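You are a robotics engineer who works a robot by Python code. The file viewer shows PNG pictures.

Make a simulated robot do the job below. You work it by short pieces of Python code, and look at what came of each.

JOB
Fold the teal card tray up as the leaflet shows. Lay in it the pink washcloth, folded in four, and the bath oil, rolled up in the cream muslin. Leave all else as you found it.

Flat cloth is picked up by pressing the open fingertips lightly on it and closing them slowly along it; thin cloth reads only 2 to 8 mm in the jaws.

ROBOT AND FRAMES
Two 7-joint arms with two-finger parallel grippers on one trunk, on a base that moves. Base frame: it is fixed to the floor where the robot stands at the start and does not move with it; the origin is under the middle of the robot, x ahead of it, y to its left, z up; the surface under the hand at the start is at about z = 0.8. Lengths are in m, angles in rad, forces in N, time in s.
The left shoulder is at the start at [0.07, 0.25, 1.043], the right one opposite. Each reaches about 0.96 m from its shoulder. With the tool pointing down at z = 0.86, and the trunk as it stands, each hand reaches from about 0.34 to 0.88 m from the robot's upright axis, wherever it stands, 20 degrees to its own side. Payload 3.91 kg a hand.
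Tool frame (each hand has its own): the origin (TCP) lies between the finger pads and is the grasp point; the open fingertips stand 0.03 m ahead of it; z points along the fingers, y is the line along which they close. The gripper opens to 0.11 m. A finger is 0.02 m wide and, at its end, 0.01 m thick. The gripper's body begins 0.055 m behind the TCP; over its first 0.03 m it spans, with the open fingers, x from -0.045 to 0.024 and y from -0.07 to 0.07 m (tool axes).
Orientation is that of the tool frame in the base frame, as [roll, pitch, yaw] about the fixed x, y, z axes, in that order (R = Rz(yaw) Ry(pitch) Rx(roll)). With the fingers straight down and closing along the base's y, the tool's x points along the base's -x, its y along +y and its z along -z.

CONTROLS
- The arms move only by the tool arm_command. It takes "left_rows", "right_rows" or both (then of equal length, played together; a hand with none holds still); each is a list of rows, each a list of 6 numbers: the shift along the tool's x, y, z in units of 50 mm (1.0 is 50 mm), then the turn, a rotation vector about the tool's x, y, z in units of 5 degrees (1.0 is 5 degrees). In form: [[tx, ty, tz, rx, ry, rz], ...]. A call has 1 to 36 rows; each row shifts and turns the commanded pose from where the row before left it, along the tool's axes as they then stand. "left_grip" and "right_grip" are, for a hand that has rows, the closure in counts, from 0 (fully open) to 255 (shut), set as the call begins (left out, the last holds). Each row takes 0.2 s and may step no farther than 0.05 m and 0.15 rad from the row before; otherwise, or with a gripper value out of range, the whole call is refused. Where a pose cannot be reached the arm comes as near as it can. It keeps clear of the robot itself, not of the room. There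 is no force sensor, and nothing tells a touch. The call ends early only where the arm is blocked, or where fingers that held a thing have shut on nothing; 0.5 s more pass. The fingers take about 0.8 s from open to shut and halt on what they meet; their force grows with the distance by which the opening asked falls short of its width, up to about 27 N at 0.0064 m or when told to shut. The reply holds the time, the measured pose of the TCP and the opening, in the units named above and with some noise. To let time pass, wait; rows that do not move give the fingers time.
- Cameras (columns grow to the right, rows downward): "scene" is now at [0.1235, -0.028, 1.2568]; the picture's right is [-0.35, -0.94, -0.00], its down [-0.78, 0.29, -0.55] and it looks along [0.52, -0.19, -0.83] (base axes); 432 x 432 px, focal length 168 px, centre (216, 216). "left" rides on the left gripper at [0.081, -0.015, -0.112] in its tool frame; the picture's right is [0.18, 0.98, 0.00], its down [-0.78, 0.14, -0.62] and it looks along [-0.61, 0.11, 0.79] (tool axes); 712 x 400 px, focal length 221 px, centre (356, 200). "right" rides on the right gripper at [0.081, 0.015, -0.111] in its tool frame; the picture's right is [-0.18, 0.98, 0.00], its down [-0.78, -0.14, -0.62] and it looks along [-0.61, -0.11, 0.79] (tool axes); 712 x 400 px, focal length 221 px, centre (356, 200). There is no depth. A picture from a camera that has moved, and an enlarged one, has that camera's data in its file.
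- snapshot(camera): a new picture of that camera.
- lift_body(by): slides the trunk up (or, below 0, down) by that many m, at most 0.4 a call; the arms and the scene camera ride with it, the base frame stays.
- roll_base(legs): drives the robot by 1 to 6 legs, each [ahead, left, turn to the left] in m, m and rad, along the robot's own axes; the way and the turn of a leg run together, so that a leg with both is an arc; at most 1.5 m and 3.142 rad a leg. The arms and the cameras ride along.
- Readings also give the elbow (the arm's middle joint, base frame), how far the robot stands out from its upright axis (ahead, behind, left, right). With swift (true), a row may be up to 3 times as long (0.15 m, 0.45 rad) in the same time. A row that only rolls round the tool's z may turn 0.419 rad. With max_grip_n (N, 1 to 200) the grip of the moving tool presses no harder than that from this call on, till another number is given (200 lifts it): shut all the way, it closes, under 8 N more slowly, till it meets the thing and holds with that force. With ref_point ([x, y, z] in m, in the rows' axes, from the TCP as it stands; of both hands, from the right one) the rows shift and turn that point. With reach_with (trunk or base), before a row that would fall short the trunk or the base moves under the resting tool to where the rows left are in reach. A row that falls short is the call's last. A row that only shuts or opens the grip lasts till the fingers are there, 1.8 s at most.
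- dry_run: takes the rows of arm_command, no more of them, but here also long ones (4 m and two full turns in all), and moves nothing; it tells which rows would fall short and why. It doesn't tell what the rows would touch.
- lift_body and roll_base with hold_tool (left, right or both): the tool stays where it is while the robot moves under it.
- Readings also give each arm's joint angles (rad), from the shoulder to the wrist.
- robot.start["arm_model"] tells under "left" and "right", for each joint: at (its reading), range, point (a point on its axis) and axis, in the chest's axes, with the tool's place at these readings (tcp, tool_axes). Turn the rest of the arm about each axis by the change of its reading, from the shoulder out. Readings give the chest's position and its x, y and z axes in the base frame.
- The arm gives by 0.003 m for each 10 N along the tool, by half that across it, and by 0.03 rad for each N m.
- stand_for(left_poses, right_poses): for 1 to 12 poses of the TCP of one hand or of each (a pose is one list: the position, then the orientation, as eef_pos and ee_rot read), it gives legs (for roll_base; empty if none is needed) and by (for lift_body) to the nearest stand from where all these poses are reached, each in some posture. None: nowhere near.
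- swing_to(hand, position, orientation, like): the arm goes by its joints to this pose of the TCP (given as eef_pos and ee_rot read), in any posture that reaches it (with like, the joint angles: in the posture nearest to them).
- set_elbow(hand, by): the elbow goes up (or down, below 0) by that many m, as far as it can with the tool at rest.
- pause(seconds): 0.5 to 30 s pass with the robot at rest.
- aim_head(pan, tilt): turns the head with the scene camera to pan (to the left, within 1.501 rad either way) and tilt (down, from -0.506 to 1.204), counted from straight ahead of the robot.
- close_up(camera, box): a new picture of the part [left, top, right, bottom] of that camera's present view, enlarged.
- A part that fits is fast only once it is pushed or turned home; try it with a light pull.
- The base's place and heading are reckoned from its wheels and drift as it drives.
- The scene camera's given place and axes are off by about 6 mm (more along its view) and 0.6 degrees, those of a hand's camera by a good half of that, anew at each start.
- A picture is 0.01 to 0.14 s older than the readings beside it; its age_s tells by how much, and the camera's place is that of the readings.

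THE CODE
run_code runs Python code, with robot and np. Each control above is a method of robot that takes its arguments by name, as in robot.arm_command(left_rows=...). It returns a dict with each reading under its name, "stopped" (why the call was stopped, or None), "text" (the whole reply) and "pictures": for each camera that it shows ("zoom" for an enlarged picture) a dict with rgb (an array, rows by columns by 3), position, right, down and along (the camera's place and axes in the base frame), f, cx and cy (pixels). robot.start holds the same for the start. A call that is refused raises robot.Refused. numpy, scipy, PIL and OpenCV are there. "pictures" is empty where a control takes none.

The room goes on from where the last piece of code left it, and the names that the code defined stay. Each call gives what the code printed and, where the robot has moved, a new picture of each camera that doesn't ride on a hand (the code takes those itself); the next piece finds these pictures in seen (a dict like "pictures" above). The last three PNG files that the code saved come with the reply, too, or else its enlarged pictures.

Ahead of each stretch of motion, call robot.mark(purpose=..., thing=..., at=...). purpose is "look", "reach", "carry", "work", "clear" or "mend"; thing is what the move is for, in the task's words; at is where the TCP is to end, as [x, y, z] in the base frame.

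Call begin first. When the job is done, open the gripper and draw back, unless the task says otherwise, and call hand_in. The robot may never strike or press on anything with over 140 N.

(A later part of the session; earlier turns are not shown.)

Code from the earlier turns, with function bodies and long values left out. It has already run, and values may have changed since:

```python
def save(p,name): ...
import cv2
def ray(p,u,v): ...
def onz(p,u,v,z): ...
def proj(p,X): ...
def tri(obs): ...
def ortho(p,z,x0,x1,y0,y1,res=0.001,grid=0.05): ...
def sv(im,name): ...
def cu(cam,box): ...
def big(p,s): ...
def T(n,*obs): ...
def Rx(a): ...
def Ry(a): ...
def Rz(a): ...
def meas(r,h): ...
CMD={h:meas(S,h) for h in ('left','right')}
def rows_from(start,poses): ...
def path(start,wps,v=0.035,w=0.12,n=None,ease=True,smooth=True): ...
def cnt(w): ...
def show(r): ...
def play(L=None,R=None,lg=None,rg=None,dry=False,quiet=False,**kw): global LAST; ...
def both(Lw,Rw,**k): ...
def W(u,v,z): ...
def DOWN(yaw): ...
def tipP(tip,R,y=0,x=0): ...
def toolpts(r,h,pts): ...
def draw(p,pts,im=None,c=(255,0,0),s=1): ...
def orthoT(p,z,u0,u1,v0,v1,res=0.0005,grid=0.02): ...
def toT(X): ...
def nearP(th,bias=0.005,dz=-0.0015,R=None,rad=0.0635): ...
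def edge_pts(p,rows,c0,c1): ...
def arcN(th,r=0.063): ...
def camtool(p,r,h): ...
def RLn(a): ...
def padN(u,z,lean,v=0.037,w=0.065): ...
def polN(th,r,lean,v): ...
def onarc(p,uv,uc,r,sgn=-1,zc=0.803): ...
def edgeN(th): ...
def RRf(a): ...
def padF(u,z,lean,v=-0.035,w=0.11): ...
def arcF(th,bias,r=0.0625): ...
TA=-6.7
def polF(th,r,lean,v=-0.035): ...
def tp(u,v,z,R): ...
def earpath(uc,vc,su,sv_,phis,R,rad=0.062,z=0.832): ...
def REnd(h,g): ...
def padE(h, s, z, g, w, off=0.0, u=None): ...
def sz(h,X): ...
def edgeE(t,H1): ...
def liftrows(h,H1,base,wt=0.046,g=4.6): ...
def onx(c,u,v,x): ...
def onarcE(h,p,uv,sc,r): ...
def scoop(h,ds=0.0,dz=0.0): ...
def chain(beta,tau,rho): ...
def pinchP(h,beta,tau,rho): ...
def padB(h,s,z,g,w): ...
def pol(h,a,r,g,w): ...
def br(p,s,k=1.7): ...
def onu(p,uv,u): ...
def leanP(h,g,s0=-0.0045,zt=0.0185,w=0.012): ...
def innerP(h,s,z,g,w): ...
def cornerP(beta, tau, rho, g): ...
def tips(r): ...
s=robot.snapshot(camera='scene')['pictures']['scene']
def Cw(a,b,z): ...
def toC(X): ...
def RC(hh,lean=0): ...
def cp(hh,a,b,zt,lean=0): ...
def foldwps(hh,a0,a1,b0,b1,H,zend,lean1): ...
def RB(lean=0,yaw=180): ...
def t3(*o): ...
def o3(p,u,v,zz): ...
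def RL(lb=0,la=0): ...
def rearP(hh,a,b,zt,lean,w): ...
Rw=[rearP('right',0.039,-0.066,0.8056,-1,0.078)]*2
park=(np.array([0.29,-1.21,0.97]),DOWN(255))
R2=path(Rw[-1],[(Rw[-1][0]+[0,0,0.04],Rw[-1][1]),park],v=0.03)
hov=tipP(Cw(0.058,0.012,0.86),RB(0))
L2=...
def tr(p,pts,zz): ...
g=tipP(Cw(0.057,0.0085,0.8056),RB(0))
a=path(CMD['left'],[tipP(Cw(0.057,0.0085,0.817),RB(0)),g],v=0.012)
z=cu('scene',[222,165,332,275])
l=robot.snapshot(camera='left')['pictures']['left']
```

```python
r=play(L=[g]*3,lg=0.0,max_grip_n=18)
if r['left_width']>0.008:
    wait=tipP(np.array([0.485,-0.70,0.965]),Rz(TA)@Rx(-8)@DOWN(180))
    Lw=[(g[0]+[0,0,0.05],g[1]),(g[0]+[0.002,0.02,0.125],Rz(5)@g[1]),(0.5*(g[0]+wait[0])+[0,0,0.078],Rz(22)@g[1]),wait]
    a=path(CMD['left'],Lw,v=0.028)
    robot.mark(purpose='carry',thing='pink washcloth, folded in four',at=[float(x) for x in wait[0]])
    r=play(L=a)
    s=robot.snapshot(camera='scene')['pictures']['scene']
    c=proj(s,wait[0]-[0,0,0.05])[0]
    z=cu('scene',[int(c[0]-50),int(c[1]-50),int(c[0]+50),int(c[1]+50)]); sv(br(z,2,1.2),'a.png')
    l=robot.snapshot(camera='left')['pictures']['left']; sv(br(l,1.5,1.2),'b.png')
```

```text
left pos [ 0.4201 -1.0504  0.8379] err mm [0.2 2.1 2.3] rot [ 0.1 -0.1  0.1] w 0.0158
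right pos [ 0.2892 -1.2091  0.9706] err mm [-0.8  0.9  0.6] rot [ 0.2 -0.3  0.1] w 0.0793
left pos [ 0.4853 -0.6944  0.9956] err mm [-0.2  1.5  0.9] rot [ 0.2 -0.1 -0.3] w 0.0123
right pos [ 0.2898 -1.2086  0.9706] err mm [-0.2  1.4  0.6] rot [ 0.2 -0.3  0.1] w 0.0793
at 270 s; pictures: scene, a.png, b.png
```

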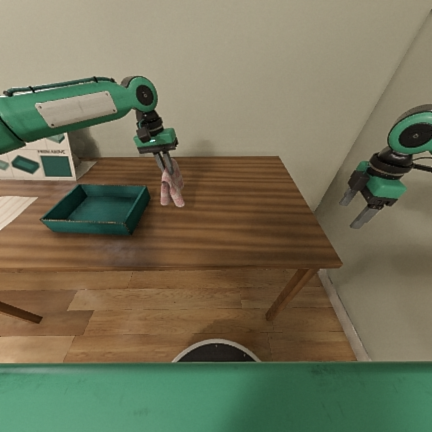

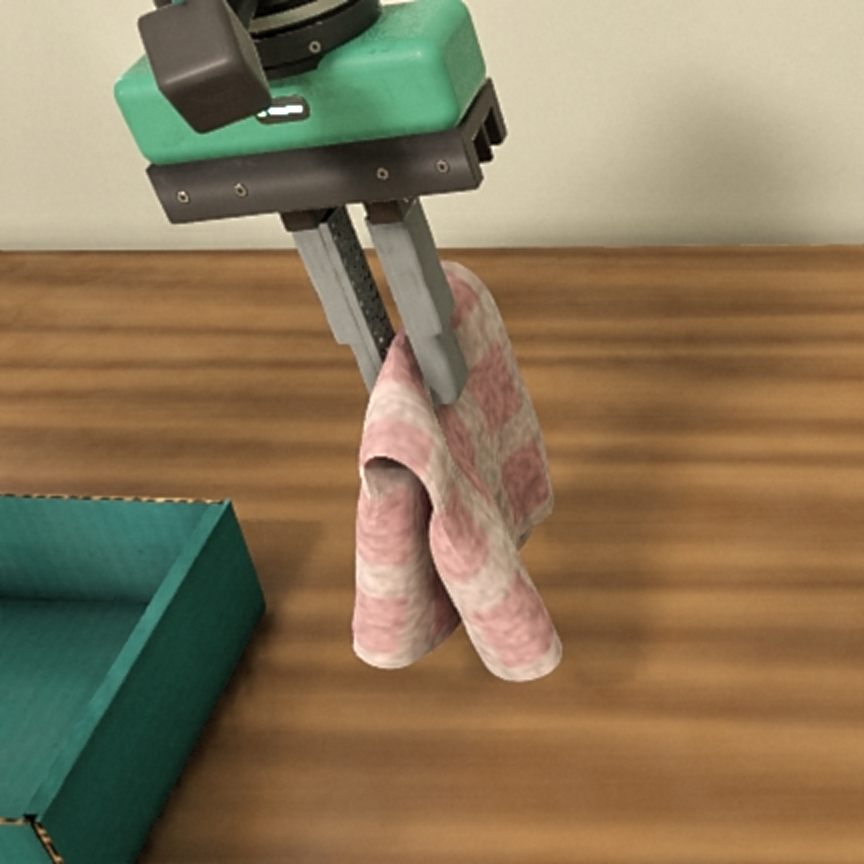

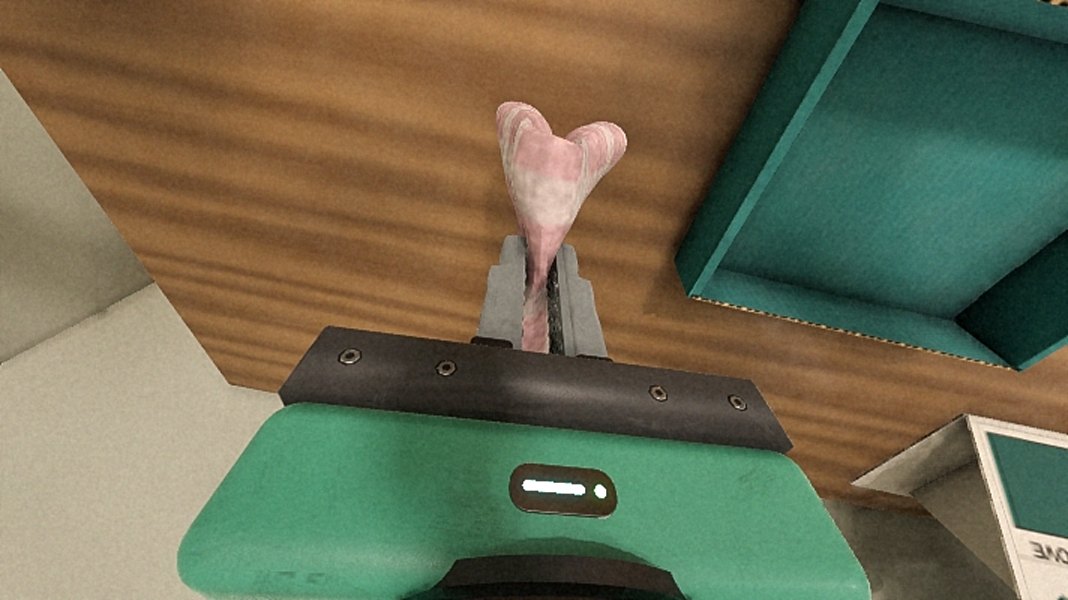

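```python
for u,v in [(690,296),(1019,371),(862,0),(776,148),(850,333)]: print(np.round(toT(onz(l,u/1.5,v/1.5,0.866)),4))
print('floor',[np.round(toT(onz(l,u/1.5,v/1.5,0.804)),4) for u,v in [(717,267),(955,320),(880,3)]])
print('scene',[np.round(toT(onz(z,u/2,v/2,0.866)),4) for u,v in [(231,501),(35,820)]])
for pa,pb in [((512,102),(520,680)),((615,124),(385,666)),((550,136),(385,460))]:
    X,e=tri([(l,pa[0]/1.5,pa[1]/1.5),(z,pb[0]/2,pb[1]/2)]); print(np.round(toT(X),4),[x.tolist() for x in e])
tipT=toT(toolpts(r,'left',[[0,0,0.03]])[0]); print('tip',np.round(tipT,4))
for pb in [(455,262),(552,510),(523,540)]:
    o,d=ray(z,pb[0]/2,pb[1]/2); o2=toT(o); d2=Rz(TA).T@d
    print([np.round(o2+d2*(uu-o2[0])/d2[0],3) for uu in (tipT[0]+0.05,tipT[0]+0.065)])
```

```text
[ 0.106  -0.1456  0.866 ]
[0.1073 0.1407 0.866 ]
[-0.0829 -0.1464  0.866 ]
[-0.0128 -0.1461  0.866 ]
[ 0.1071 -0.0061  0.866 ]
floor [array([ 0.1039, -0.104 ,  0.804 ]), array([0.1036, 0.1371, 0.804 ]), array([-0.0945, -0.1027,  0.804 ])]
scene [array([ 0.0986, -0.1489,  0.866 ]), array([-0.1033, -0.1471,  0.866 ])]
[-0.0072 -0.3127  0.8614] [[3.5, -1.6], [4.0, -2.1]]
[-0.0047 -0.2489  0.8602] [[-2.1, 0.5], [-2.5, 0.5]]
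[-0.0128 -0.2798  0.9711] [[2.7, -1.0], [2.1, -0.8]]
tip [ 0.0422 -0.2794  0.9659]
[array([ 0.092, -0.282,  0.993]), array([ 0.107, -0.276,  0.985])]
[array([ 0.092, -0.304,  0.873]), array([ 0.107, -0.3  ,  0.862])]
[array([ 0.092, -0.288,  0.855]), array([ 0.107, -0.283,  0.843])]
at 270 s; pictures: none, as the robot has not moved
```

```python
def RT(g,yaw=180): return Rz(TA)@Rx(-g)@DOWN(yaw)
Lw=[tp(0.037,-0.19,0.977,RT(17)),tp(0.036,-0.115,0.968,RT(26)),tp(0.036,-0.07,0.925,RT(32))]
a=path(CMD['left'],Lw,v=0.025)
fin=[tp(0.036,-0.03,0.88,RT(34)),tp(0.036,-0.005,0.826,RT(34))]
q=robot.dry_run(left_rows=rows_from(CMD['left'],a+fin)); print(q['text'])
robot.mark(purpose='carry',thing='pink washcloth, folded in four',at=[float(x) for x in fin[-1][0]])
r=play(L=a)
z=cu('scene',[40,150,160,270]); sv(br(z,2,1.3),'a.png')
l=robot.snapshot(camera='left')['pictures']['left']; sv(br(l,1.5,1.3),'b.png')
```

```text
every row is in reach
left pos [ 0.5042 -0.4723  0.9505] err mm [-0.7  1.7  0.1] rot [-0.  -0.1 -0.1] w 0.0097
right pos [ 0.2898 -1.2078  0.9709] err mm [-0.2  2.2  0.9] rot [ 0.2 -0.3  0.1] w 0.0793
at 274 s; pictures: scene, a.png, b.png
```

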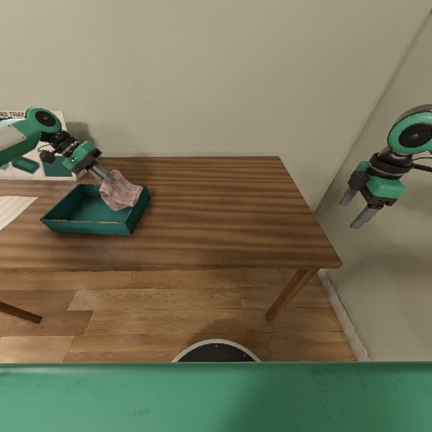

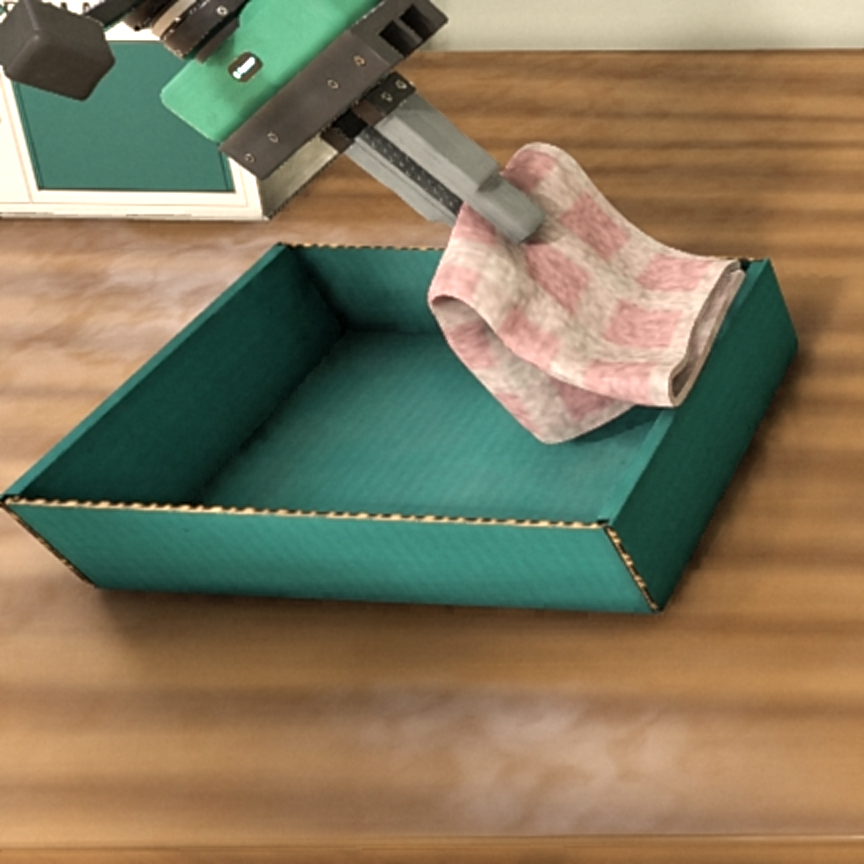

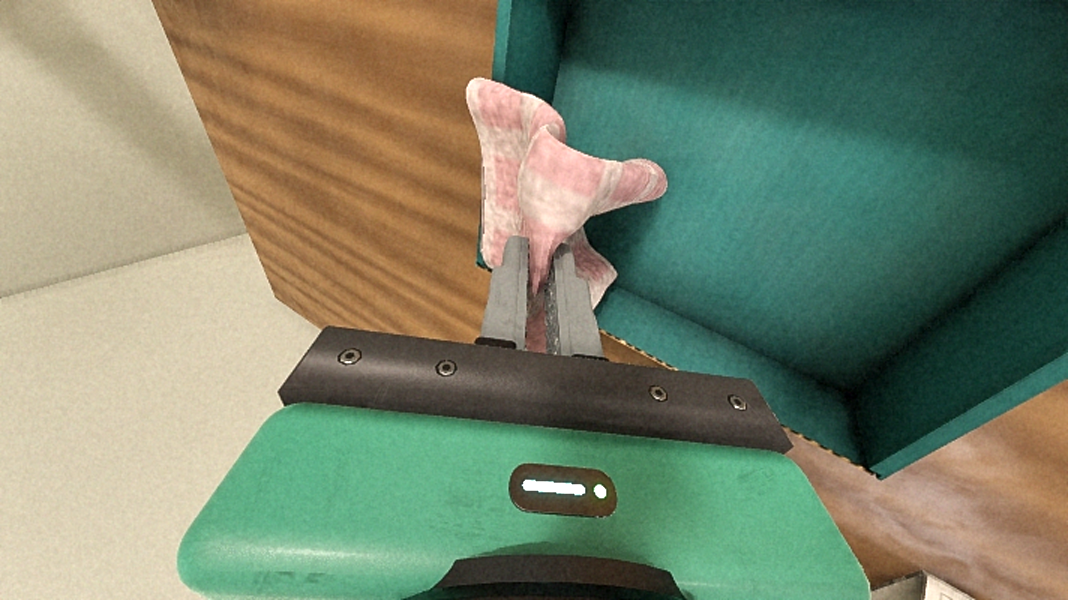

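```python
for pa,pb in [((655,175),(545,441)),((478,82),(672,404)),((548,130),(435,297))]:
    X,e=tri([(l,pa[0]/1.5,pa[1]/1.5),(z,pb[0]/2,pb[1]/2)]); print(np.round(toT(X),4),[x.tolist() for x in e])
print([np.round(toT(onz(l,616/1.5,277/1.5,zz)),3) for zz in (0.81,0.82,0.83,0.84)])
print([np.round(toT(onz(l,490/1.5,265/1.5,zz)),3) for zz in (0.87,0.88)])
print(np.round(toT(onz(l,878/1.5,478/1.5,0.866)),4))
```

```text
[ 0.0054 -0.0434  0.8106] [[4.4, -3.3], [3.4, -3.2]]
[-0.0249 -0.1484  0.872 ] [[3.0, -3.5], [2.2, -3.2]]
[-0.0266 -0.0629  0.9356] [[7.6, -7.7], [3.9, -4.5]]
[array([ 0.093, -0.045,  0.81 ]), array([ 0.088, -0.044,  0.82 ]), array([ 0.082, -0.042,  0.83 ]), array([ 0.076, -0.04 ,  0.84 ])]
[array([ 0.096, -0.13 ,  0.87 ]), array([ 0.088, -0.123,  0.88 ])]
[0.1072 0.1379 0.866 ]
at 274 s; pictures: none, as the robot has not moved
```

```python
Lw=[tp(0.036,-0.055,0.911,RT(32)),tp(0.036,-0.025,0.901,RT(32)),tp(0.036,0.005,0.888,RT(32))]
r=play(L=path(CMD['left'],Lw,v=0.016))
z=cu('scene',[40,150,160,270]); sv(br(z,2,1.3),'a.png')
l=robot.snapshot(camera='left')['pictures']['left']; sv(br(l,1.5,1.3),'b.png')
```

```text
left pos [ 0.5125 -0.3979  0.9133] err mm [-1.2  1.6 -0.1] rot [-0.1 -0.1 -0.1] w 0.0097
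right pos [ 0.2896 -1.2075  0.9707] err mm [-0.4  2.5  0.7] rot [ 0.2 -0.3  0.1] w 0.0793
at 278 s; pictures: scene, a.png, b.png
```

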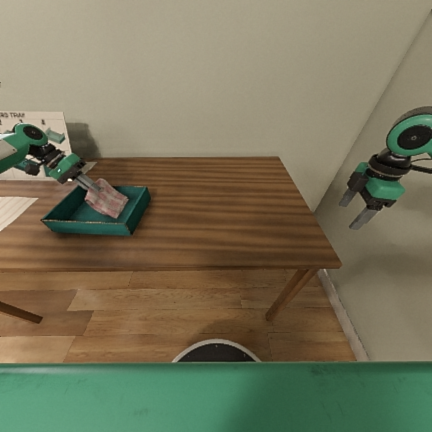

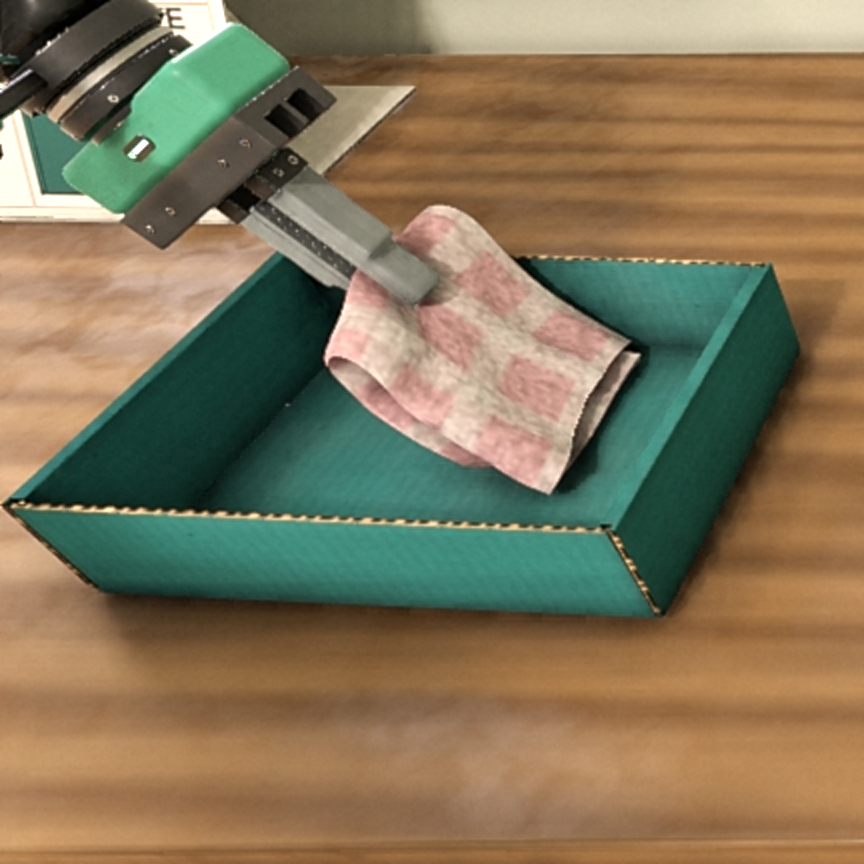

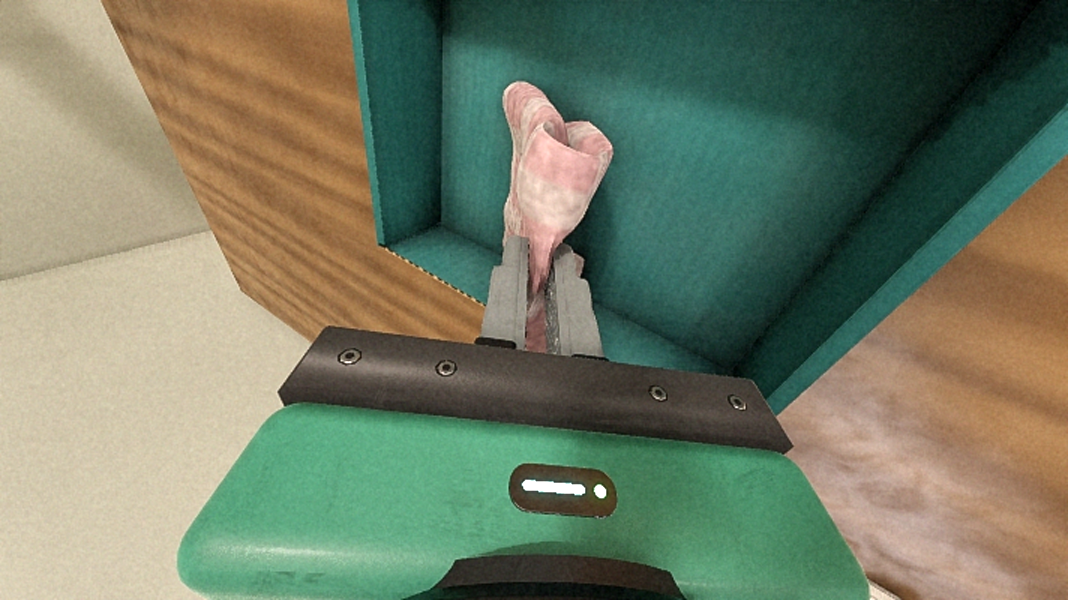

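```python
Lw=[tp(0.036,0.026,0.868,RT(29)),tp(0.036,0.032,0.848,RT(27)),tp(0.036,0.018,0.832,RT(29)),tp(0.036,-0.008,0.826,RT(37))]
r=play(L=path(CMD['left'],Lw,v=0.012))
z=cu('scene',[40,160,160,280]); sv(br(z,2,1.3),'a.png')
l=robot.snapshot(camera='left')['pictures']['left']; sv(br(l,1.5,1.3),'b.png')
```

```text
left pos [ 0.5123 -0.4088  0.8517] err mm [-0.1  1.5  1.7] rot [-0.1  0.  -0. ] w 0.01
right pos [ 0.2898 -1.2078  0.971 ] err mm [-0.2  2.2  1. ] rot [ 0.1 -0.4  0.1] w 0.0793
at 280 s; pictures: scene, a.png, b.png
```

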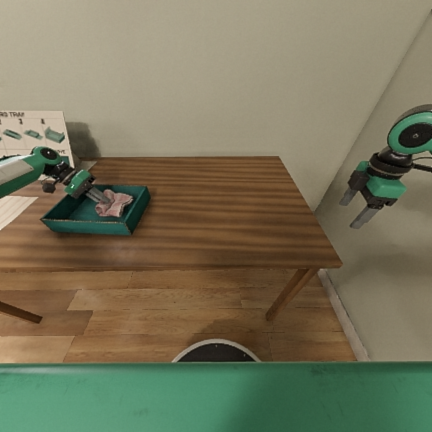

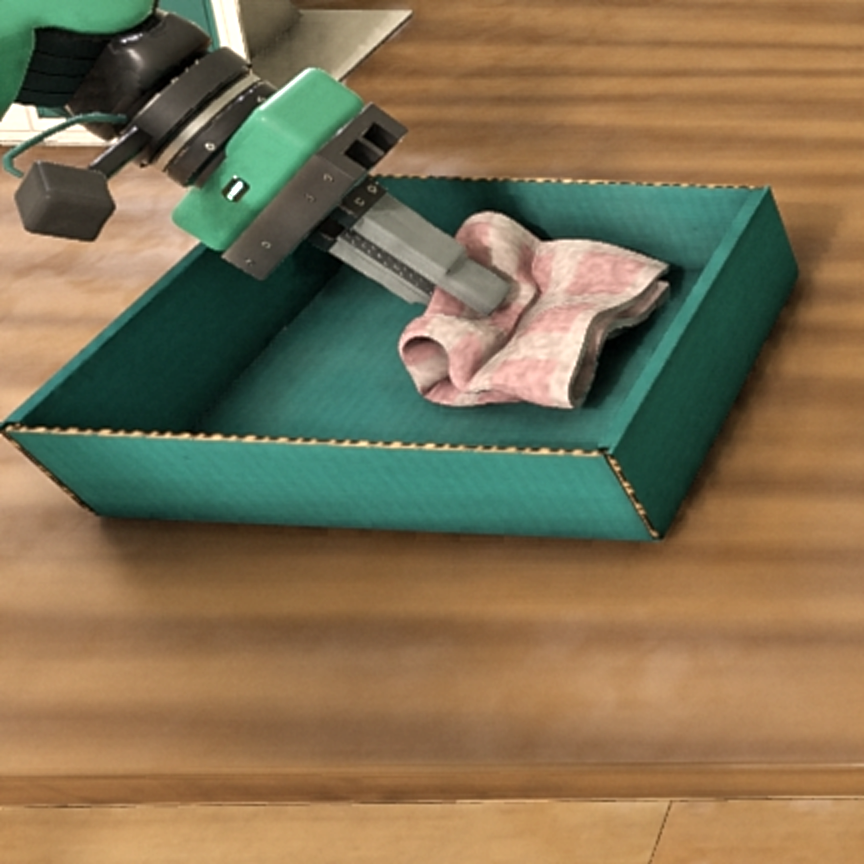

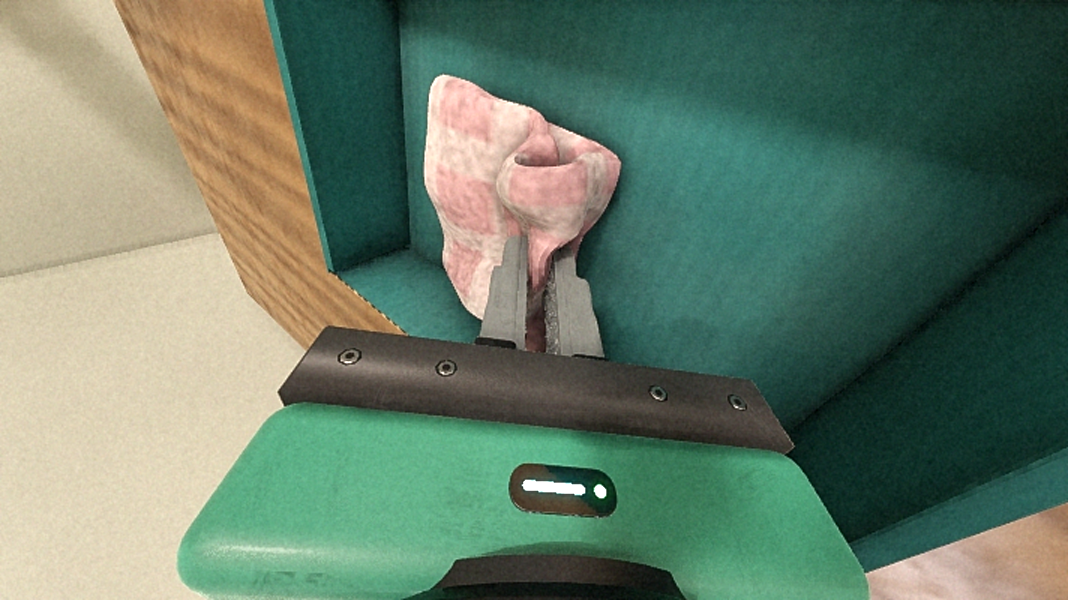

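```python
Lw=[tp(0.036,0.004,0.832,RT(34)),tp(0.036,0.036,0.833,RT(26))]
r=play(L=path(CMD['left'],Lw,v=0.012))
z=cu('scene',[55,165,155,265]); sv(br(z,2,1.3),'a.png')
l=robot.snapshot(camera='left')['pictures']['left']; sv(br(l,1.5,1.3),'b.png')
rc=robot.snapshot(camera='right')['pictures']['right']; sv(br(rc,1.2,1.3),'c.png')
```

```text
left pos [ 0.5158 -0.3703  0.8603] err mm [-1.2  1.2  0.3] rot [-0.1  0.  -0. ] w 0.0097
right pos [ 0.2898 -1.2076  0.9711] err mm [-0.2  2.4  1.1] rot [ 0.1 -0.4  0.1] w 0.0793
at 281 s; pictures: scene, a.png, b.png, c.png
```

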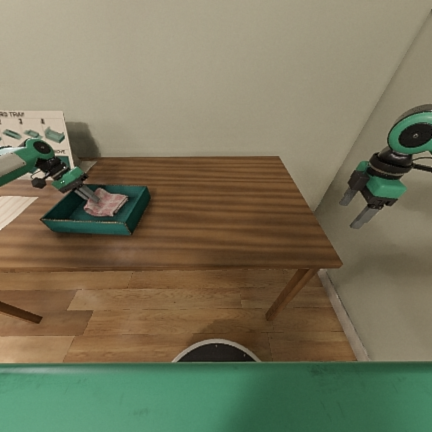

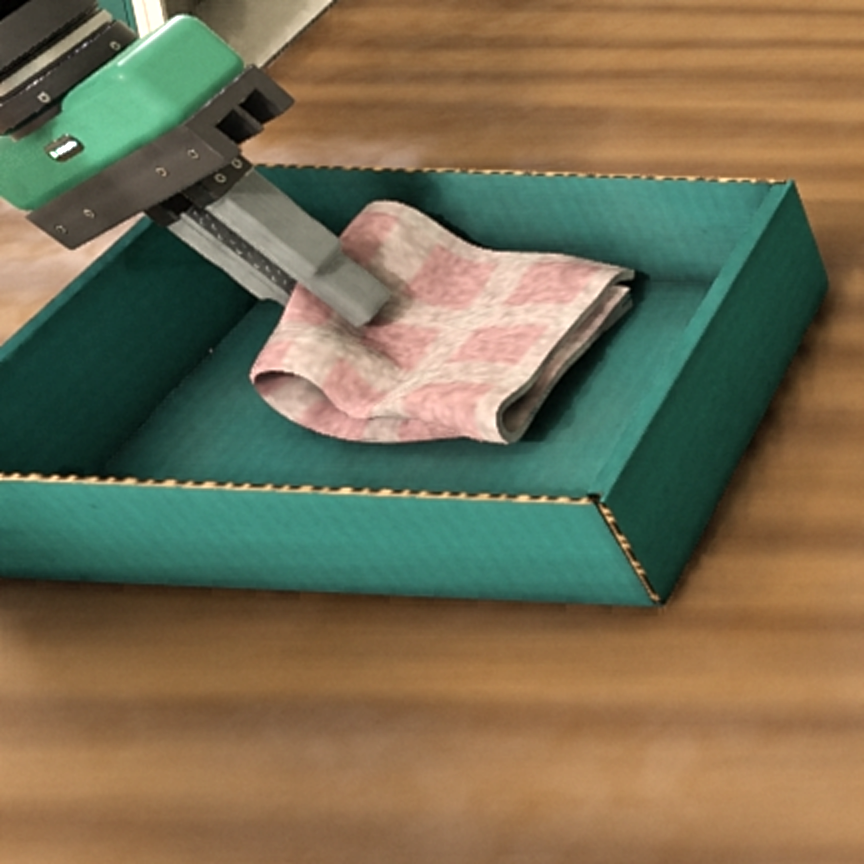

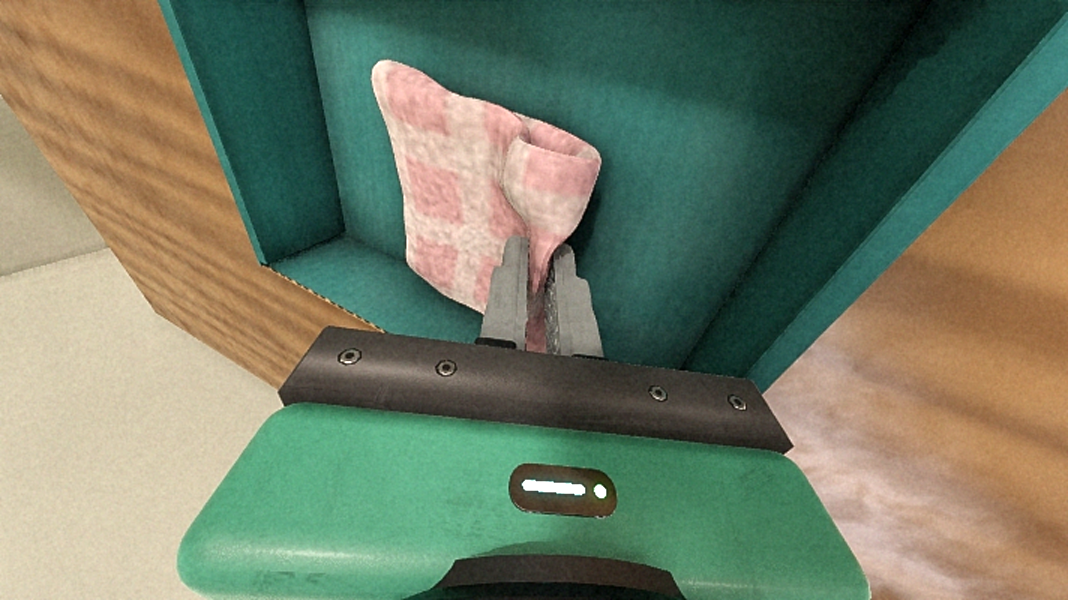

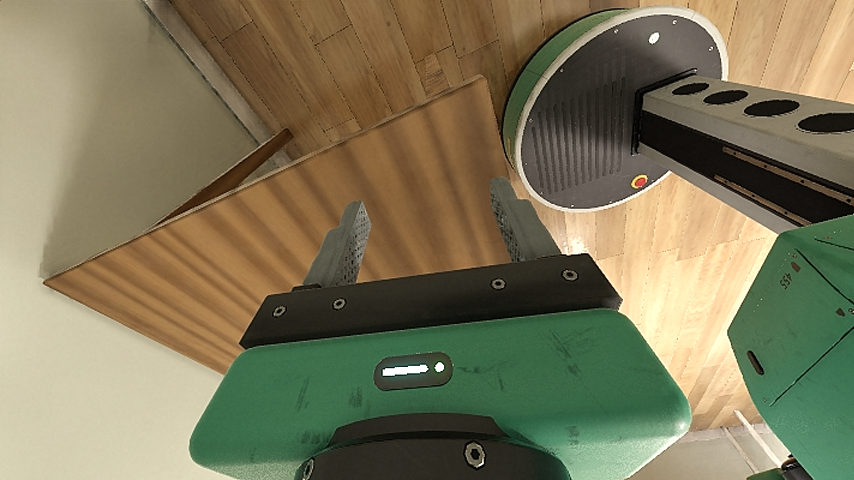

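```python
w=0.044
def upP(v,z,g,w=w,u=0.036): return tipP(W(u,v,z),RT(g),y=-w/2)   # right (upper) finger's pad tip
Lw=[upP(0.020,0.845,24),upP(0.038,0.846,16),upP(0.052,0.836,7),upP(0.057,0.819,0)]
a=path(CMD['left'],Lw,v=0.009,w=0.07,ease=False)
robot.mark(purpose='work',thing='spine of the folded pink washcloth, laid flat',at=[float(x) for x in Lw[-1][0]])
r=play(L=a,lg=w)
z=cu('scene',[55,165,155,265]); sv(br(z,2,1.3),'a.png')
l=robot.snapshot(camera='left')['pictures']['left']; sv(br(l,1.5,1.3),'b.png')
```

```text
left pos [ 0.5195 -0.341   0.849 ] err mm [-1.   0.8 -0. ] rot [-0.1 -0.3  0.1] w 0.0437
right pos [ 0.2897 -1.2079  0.9709] err mm [-0.3  2.1  0.9] rot [ 0.2 -0.3  0.1] w 0.0793
at 284 s; pictures: scene, a.png, b.png
```

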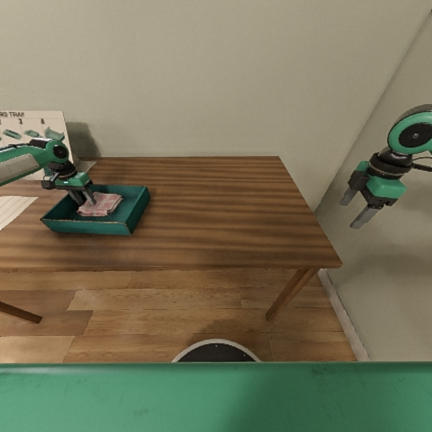

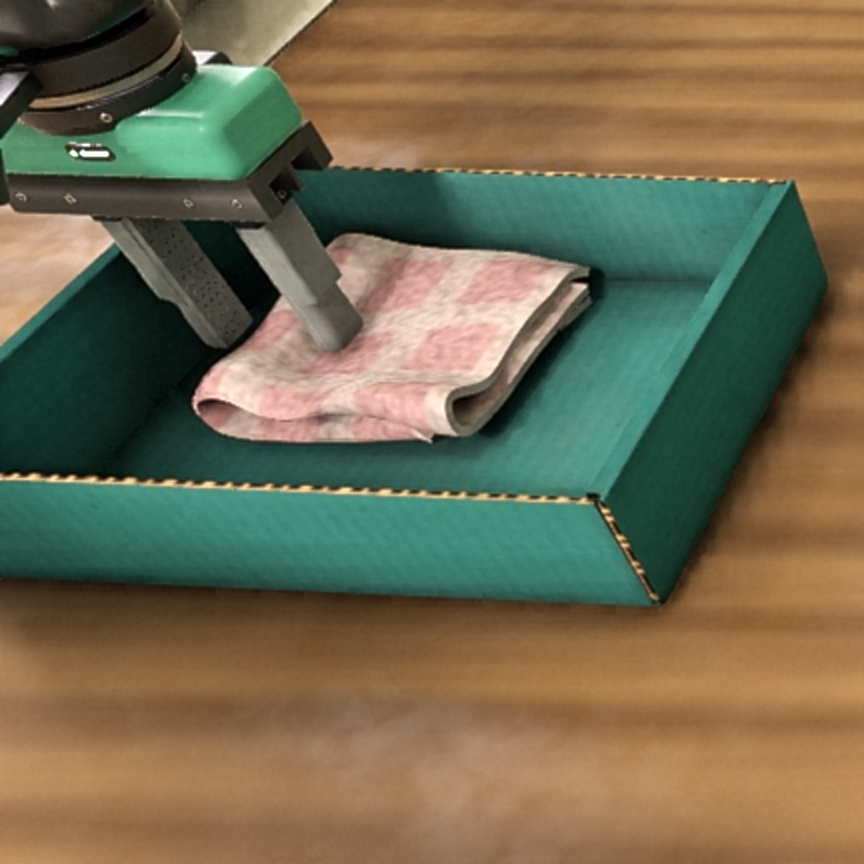

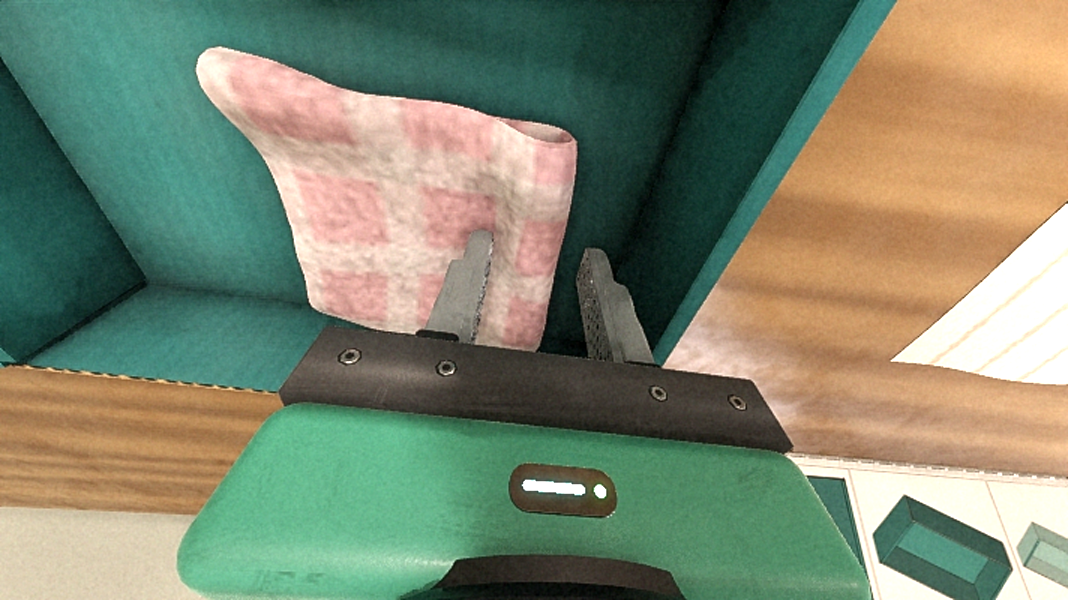

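```python
pre=(np.array([0.46,-0.50,0.99]),Rx(-25)@DOWN(88))
Lw=[(CMD['left'][0]+[0,0,0.075],CMD['left'][1]),(np.array([0.50,-0.39,0.975]),Rx(-8)@DOWN(145)),pre]
a=path(CMD['left'],Lw,v=0.03,w=0.14)
q=play(L=a,dry=True)
robot.mark(purpose='clear',thing='pink washcloth in the tray',at=[float(x) for x in pre[0]])
r=play(L=a,lg=0.08)
z=cu('scene',[55,165,155,265]); sv(br(z,2,1.3),'a.png')
l=robot.snapshot(camera='left')['pictures']['left']; sv(br(l,1.5,1.3),'b.png')
```

```text
16 rows: every row is in reach
left pos [ 0.4589 -0.499   0.9895] err mm [-1.1  1.  -0.5] rot [-0.2 -0.2 -0.1] w 0.0798
right pos [ 0.2898 -1.2079  0.9708] err mm [-0.2  2.1  0.8] rot [ 0.2 -0.3  0.1] w 0.0793
at 288 s; pictures: scene, a.png, b.png
```

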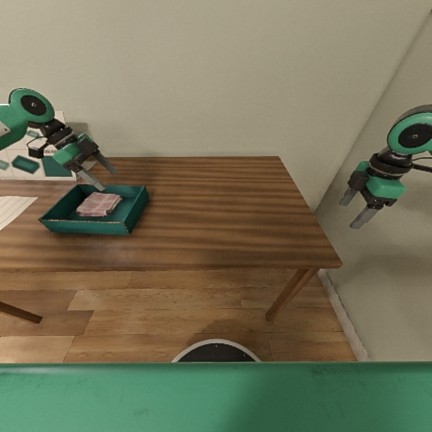

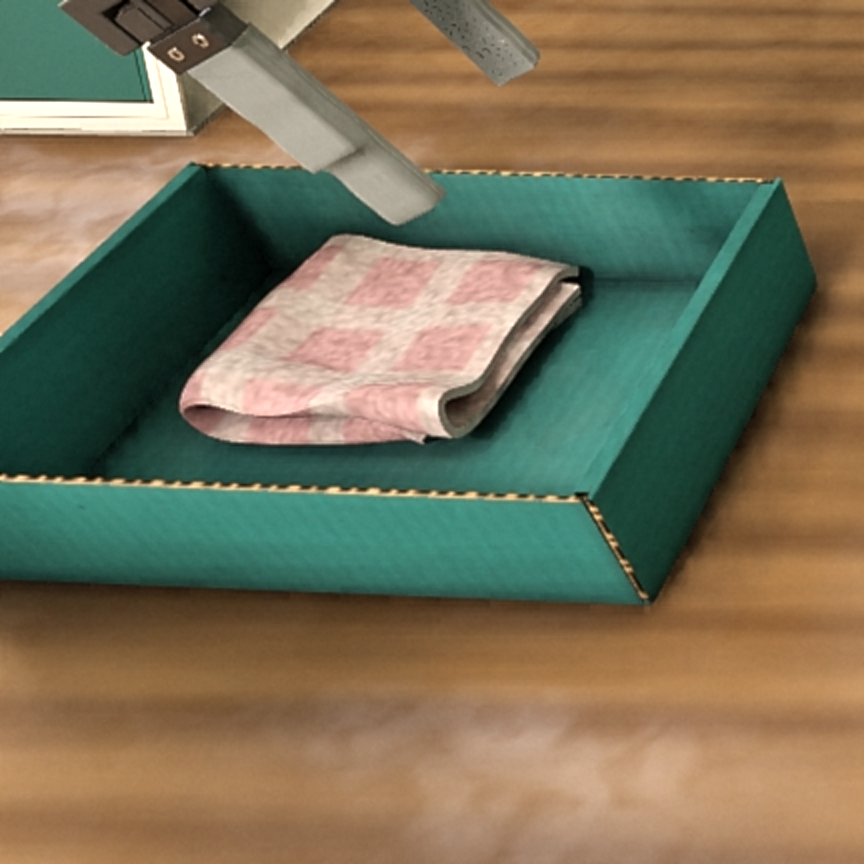

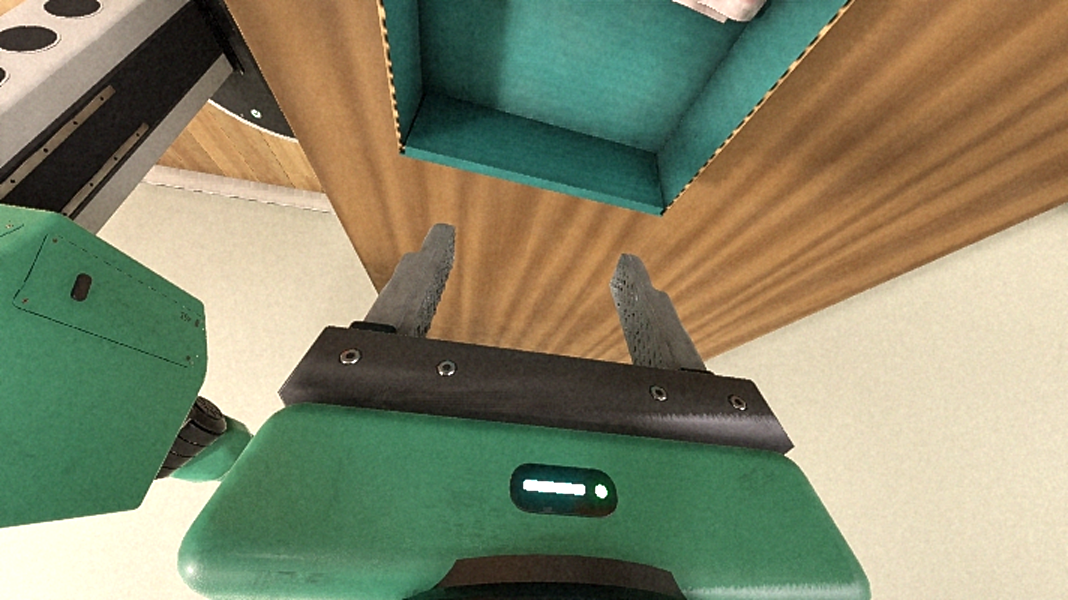

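```python
def emu(hh,P,base):
    sh=np.array([-0.155-base[0],-0.8228-base[1],0])
    q=robot.dry_run(**{hh+'_rows':rows_from(CMD[hh],[(np.array(p_)+sh,R_) for p_,R_ in P])}); print(hh,base,q['text'][:400])
for base in [(-0.17,0.03),(-0.12,0.0)]:
    emu('left',[((0.60,0.36,0.93),Rx(-65)@DOWN(88)),((0.62,0.27,0.875),Rx(-70)@DOWN(88)),((0.60,0.26,0.95),Rx(-60)@DOWN(88)),((0.45,0.12,0.93),Rx(-10)@DOWN(88)),((0.40,0.055,0.84),Rx(20)@DOWN(88)),((0.33,0.13,0.833),DOWN(88)),((0.43,0.13,0.85),DOWN(88))],base)
    emu('left',[((0.43,0.13,0.90),DOWN(88)),((0.40,0.08,0.90),Ry(-30)@DOWN(40)),((0.36,0.06,0.865),Ry(-63)@DOWN(-2)),((0.50,0.055,0.83),Ry(-63)@DOWN(-2)),((0.67,0.05,0.83),Ry(-63)@DOWN(-2))],base)
    emu('right',[((0.32,0.0,0.833),DOWN(268)),((0.43,0.0,0.85),DOWN(268)),((0.61,0.04,0.90),DOWN(268)),((0.61,0.04,0.835),DOWN(268)),((0.5,-0.2,0.95),DOWN(265)),((0.405,-0.41,0.84),DOWN(263))],base)
```

```text
left (-0.17, 0.03) every row is in reach
left (-0.17, 0.03) every row is in reach
right (-0.17, 0.03) every row is in reach
left (-0.12, 0.0) every row is in reach
left (-0.12, 0.0) every row is in reach
right (-0.12, 0.0) every row is in reach
at 288 s; pictures: scene
```

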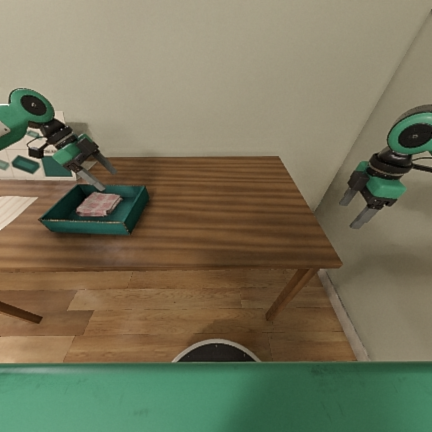

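```python
robot.mark(purpose='reach',thing='bath oil',at=[0.474,0.324,0.99])
r=robot.roll_base(legs=[[-0.024,0.823,0.0]]); print(r['stopped'],r['robot x, y, heading'],r['left_eef_pos'],r['right_eef_pos'])
for hh in ('left','right'): CMD[hh]=meas(r,hh)
s=robot.snapshot(camera='scene')['pictures']['scene']
c=proj(s,[0.47,0.10,0.82])[0]; print(c)
z=cu('scene',[int(c[0]-70),int(c[1]-70),int(c[0]+70),int(c[1]+70)]); sv(br(z,2,1.0),'a.png')
l=robot.snapshot(camera='left')['pictures']['left']; sv(br(l,1.5,1.0),'b.png')
sv(ortho(z,0.802,0.24,0.70,-0.12,0.34,res=0.0005),'c.png')
```

```text
None [-0.1415, 0.0, -0.047] [0.4718, 0.3241, 0.9897] [0.3024, -0.3849, 0.9707]
[182.85306437 209.75925015]
at 292 s; pictures: scene, a.png, b.png, c.png
```

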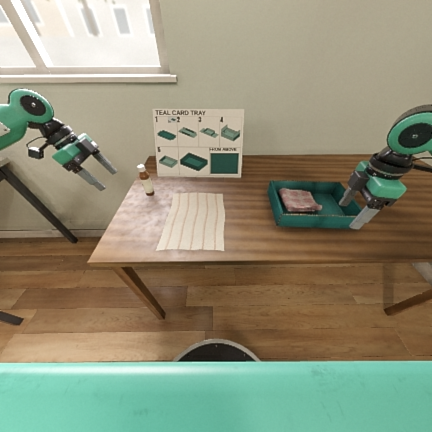

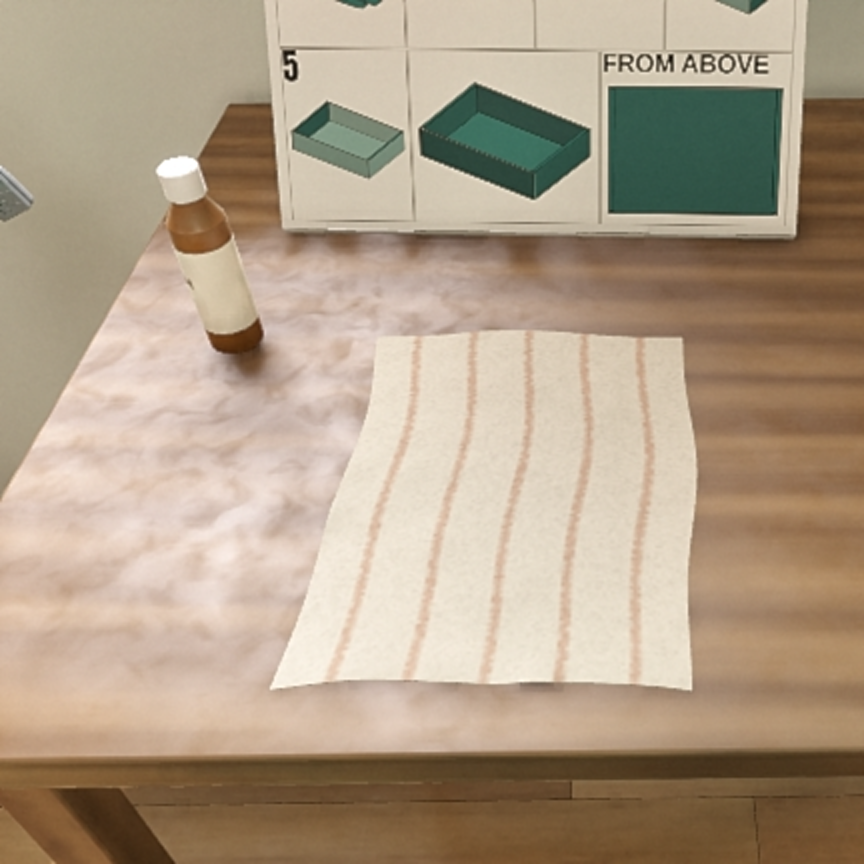

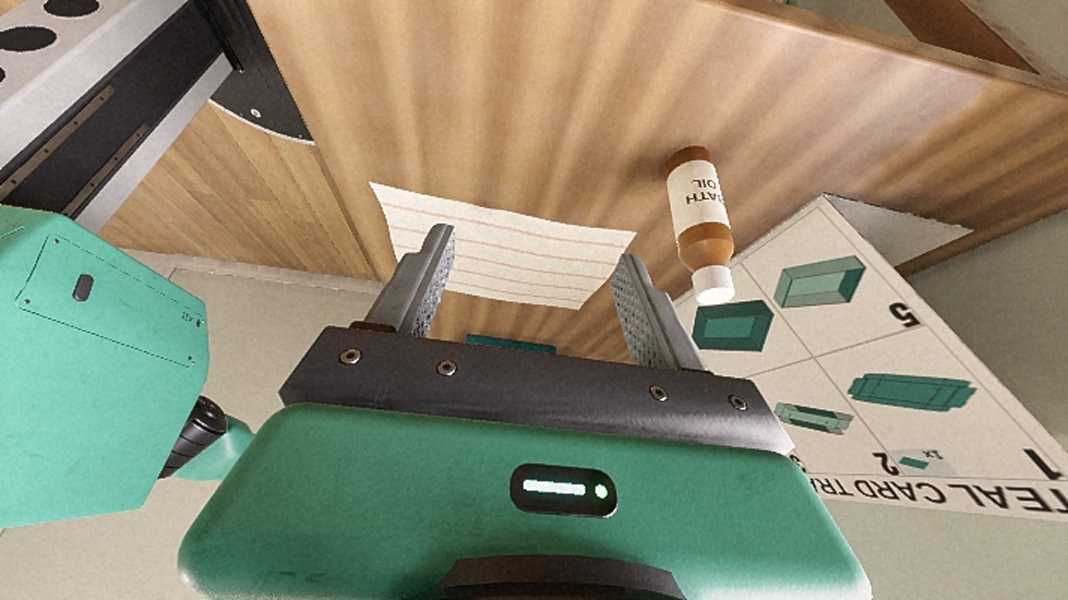

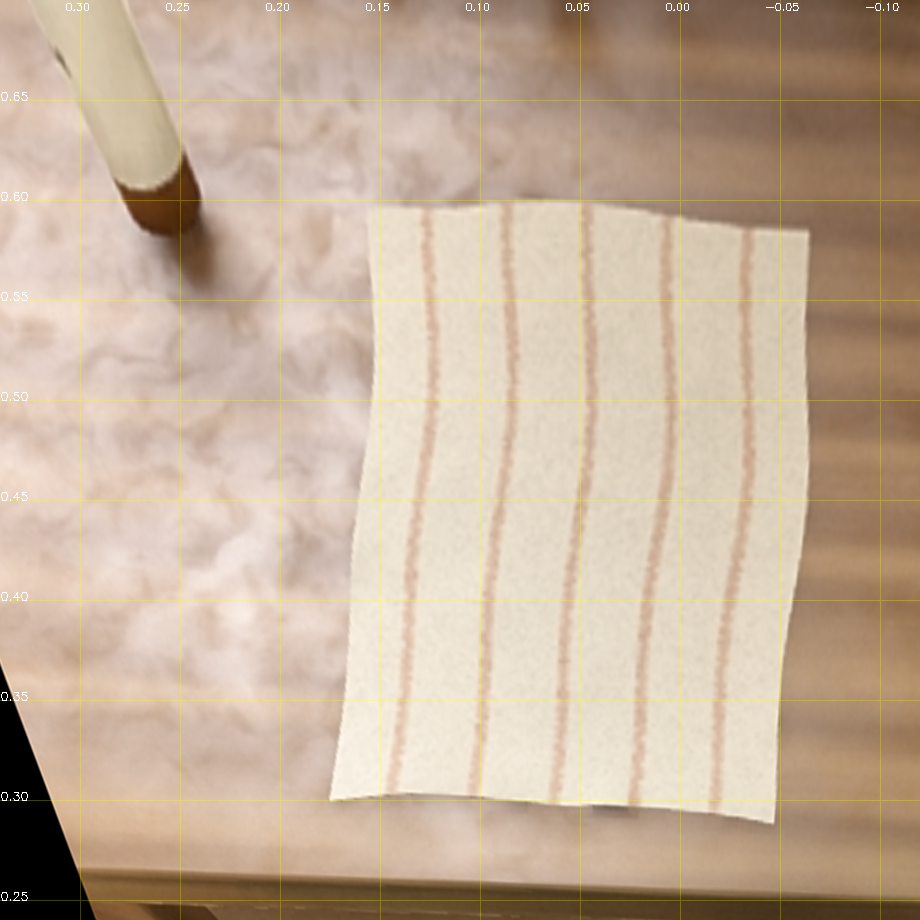

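```python
zb=cu('scene',[126,158,168,200]); zl=cu('left',[410,85,530,215])
sv(big(zb,2),'a.png'); sv(big(zl,1.6),'b.png')
X,e=tri([(z,178/2,166/2),(l,714/1.5,296/1.5)]); print(X,e)
for u,v in [(370,182),(637,233),(578,309)]: print(np.round(onz(l,u/1.5,v/1.5,0.802),4))
for u,v in [(271,689),(692,690),(682,338),(377,337)]: print(np.round(onz(z,u/2,v/2,0.802),4))
```

```text
[0.60461837 0.25834118 0.93893945] [array([-0. , -1.6]), array([-1.1, -1.6])]
[0.3096 0.1759 0.802 ]
[0.6059 0.1526 0.802 ]
[ 0.5894 -0.0628  0.802 ]
[0.3002 0.1748 0.802 ]
[ 0.2886 -0.0467  0.802 ]
[ 0.5842 -0.0641  0.802 ]
[0.5964 0.1571 0.802 ]
at 292 s; pictures: a.png, b.png
```

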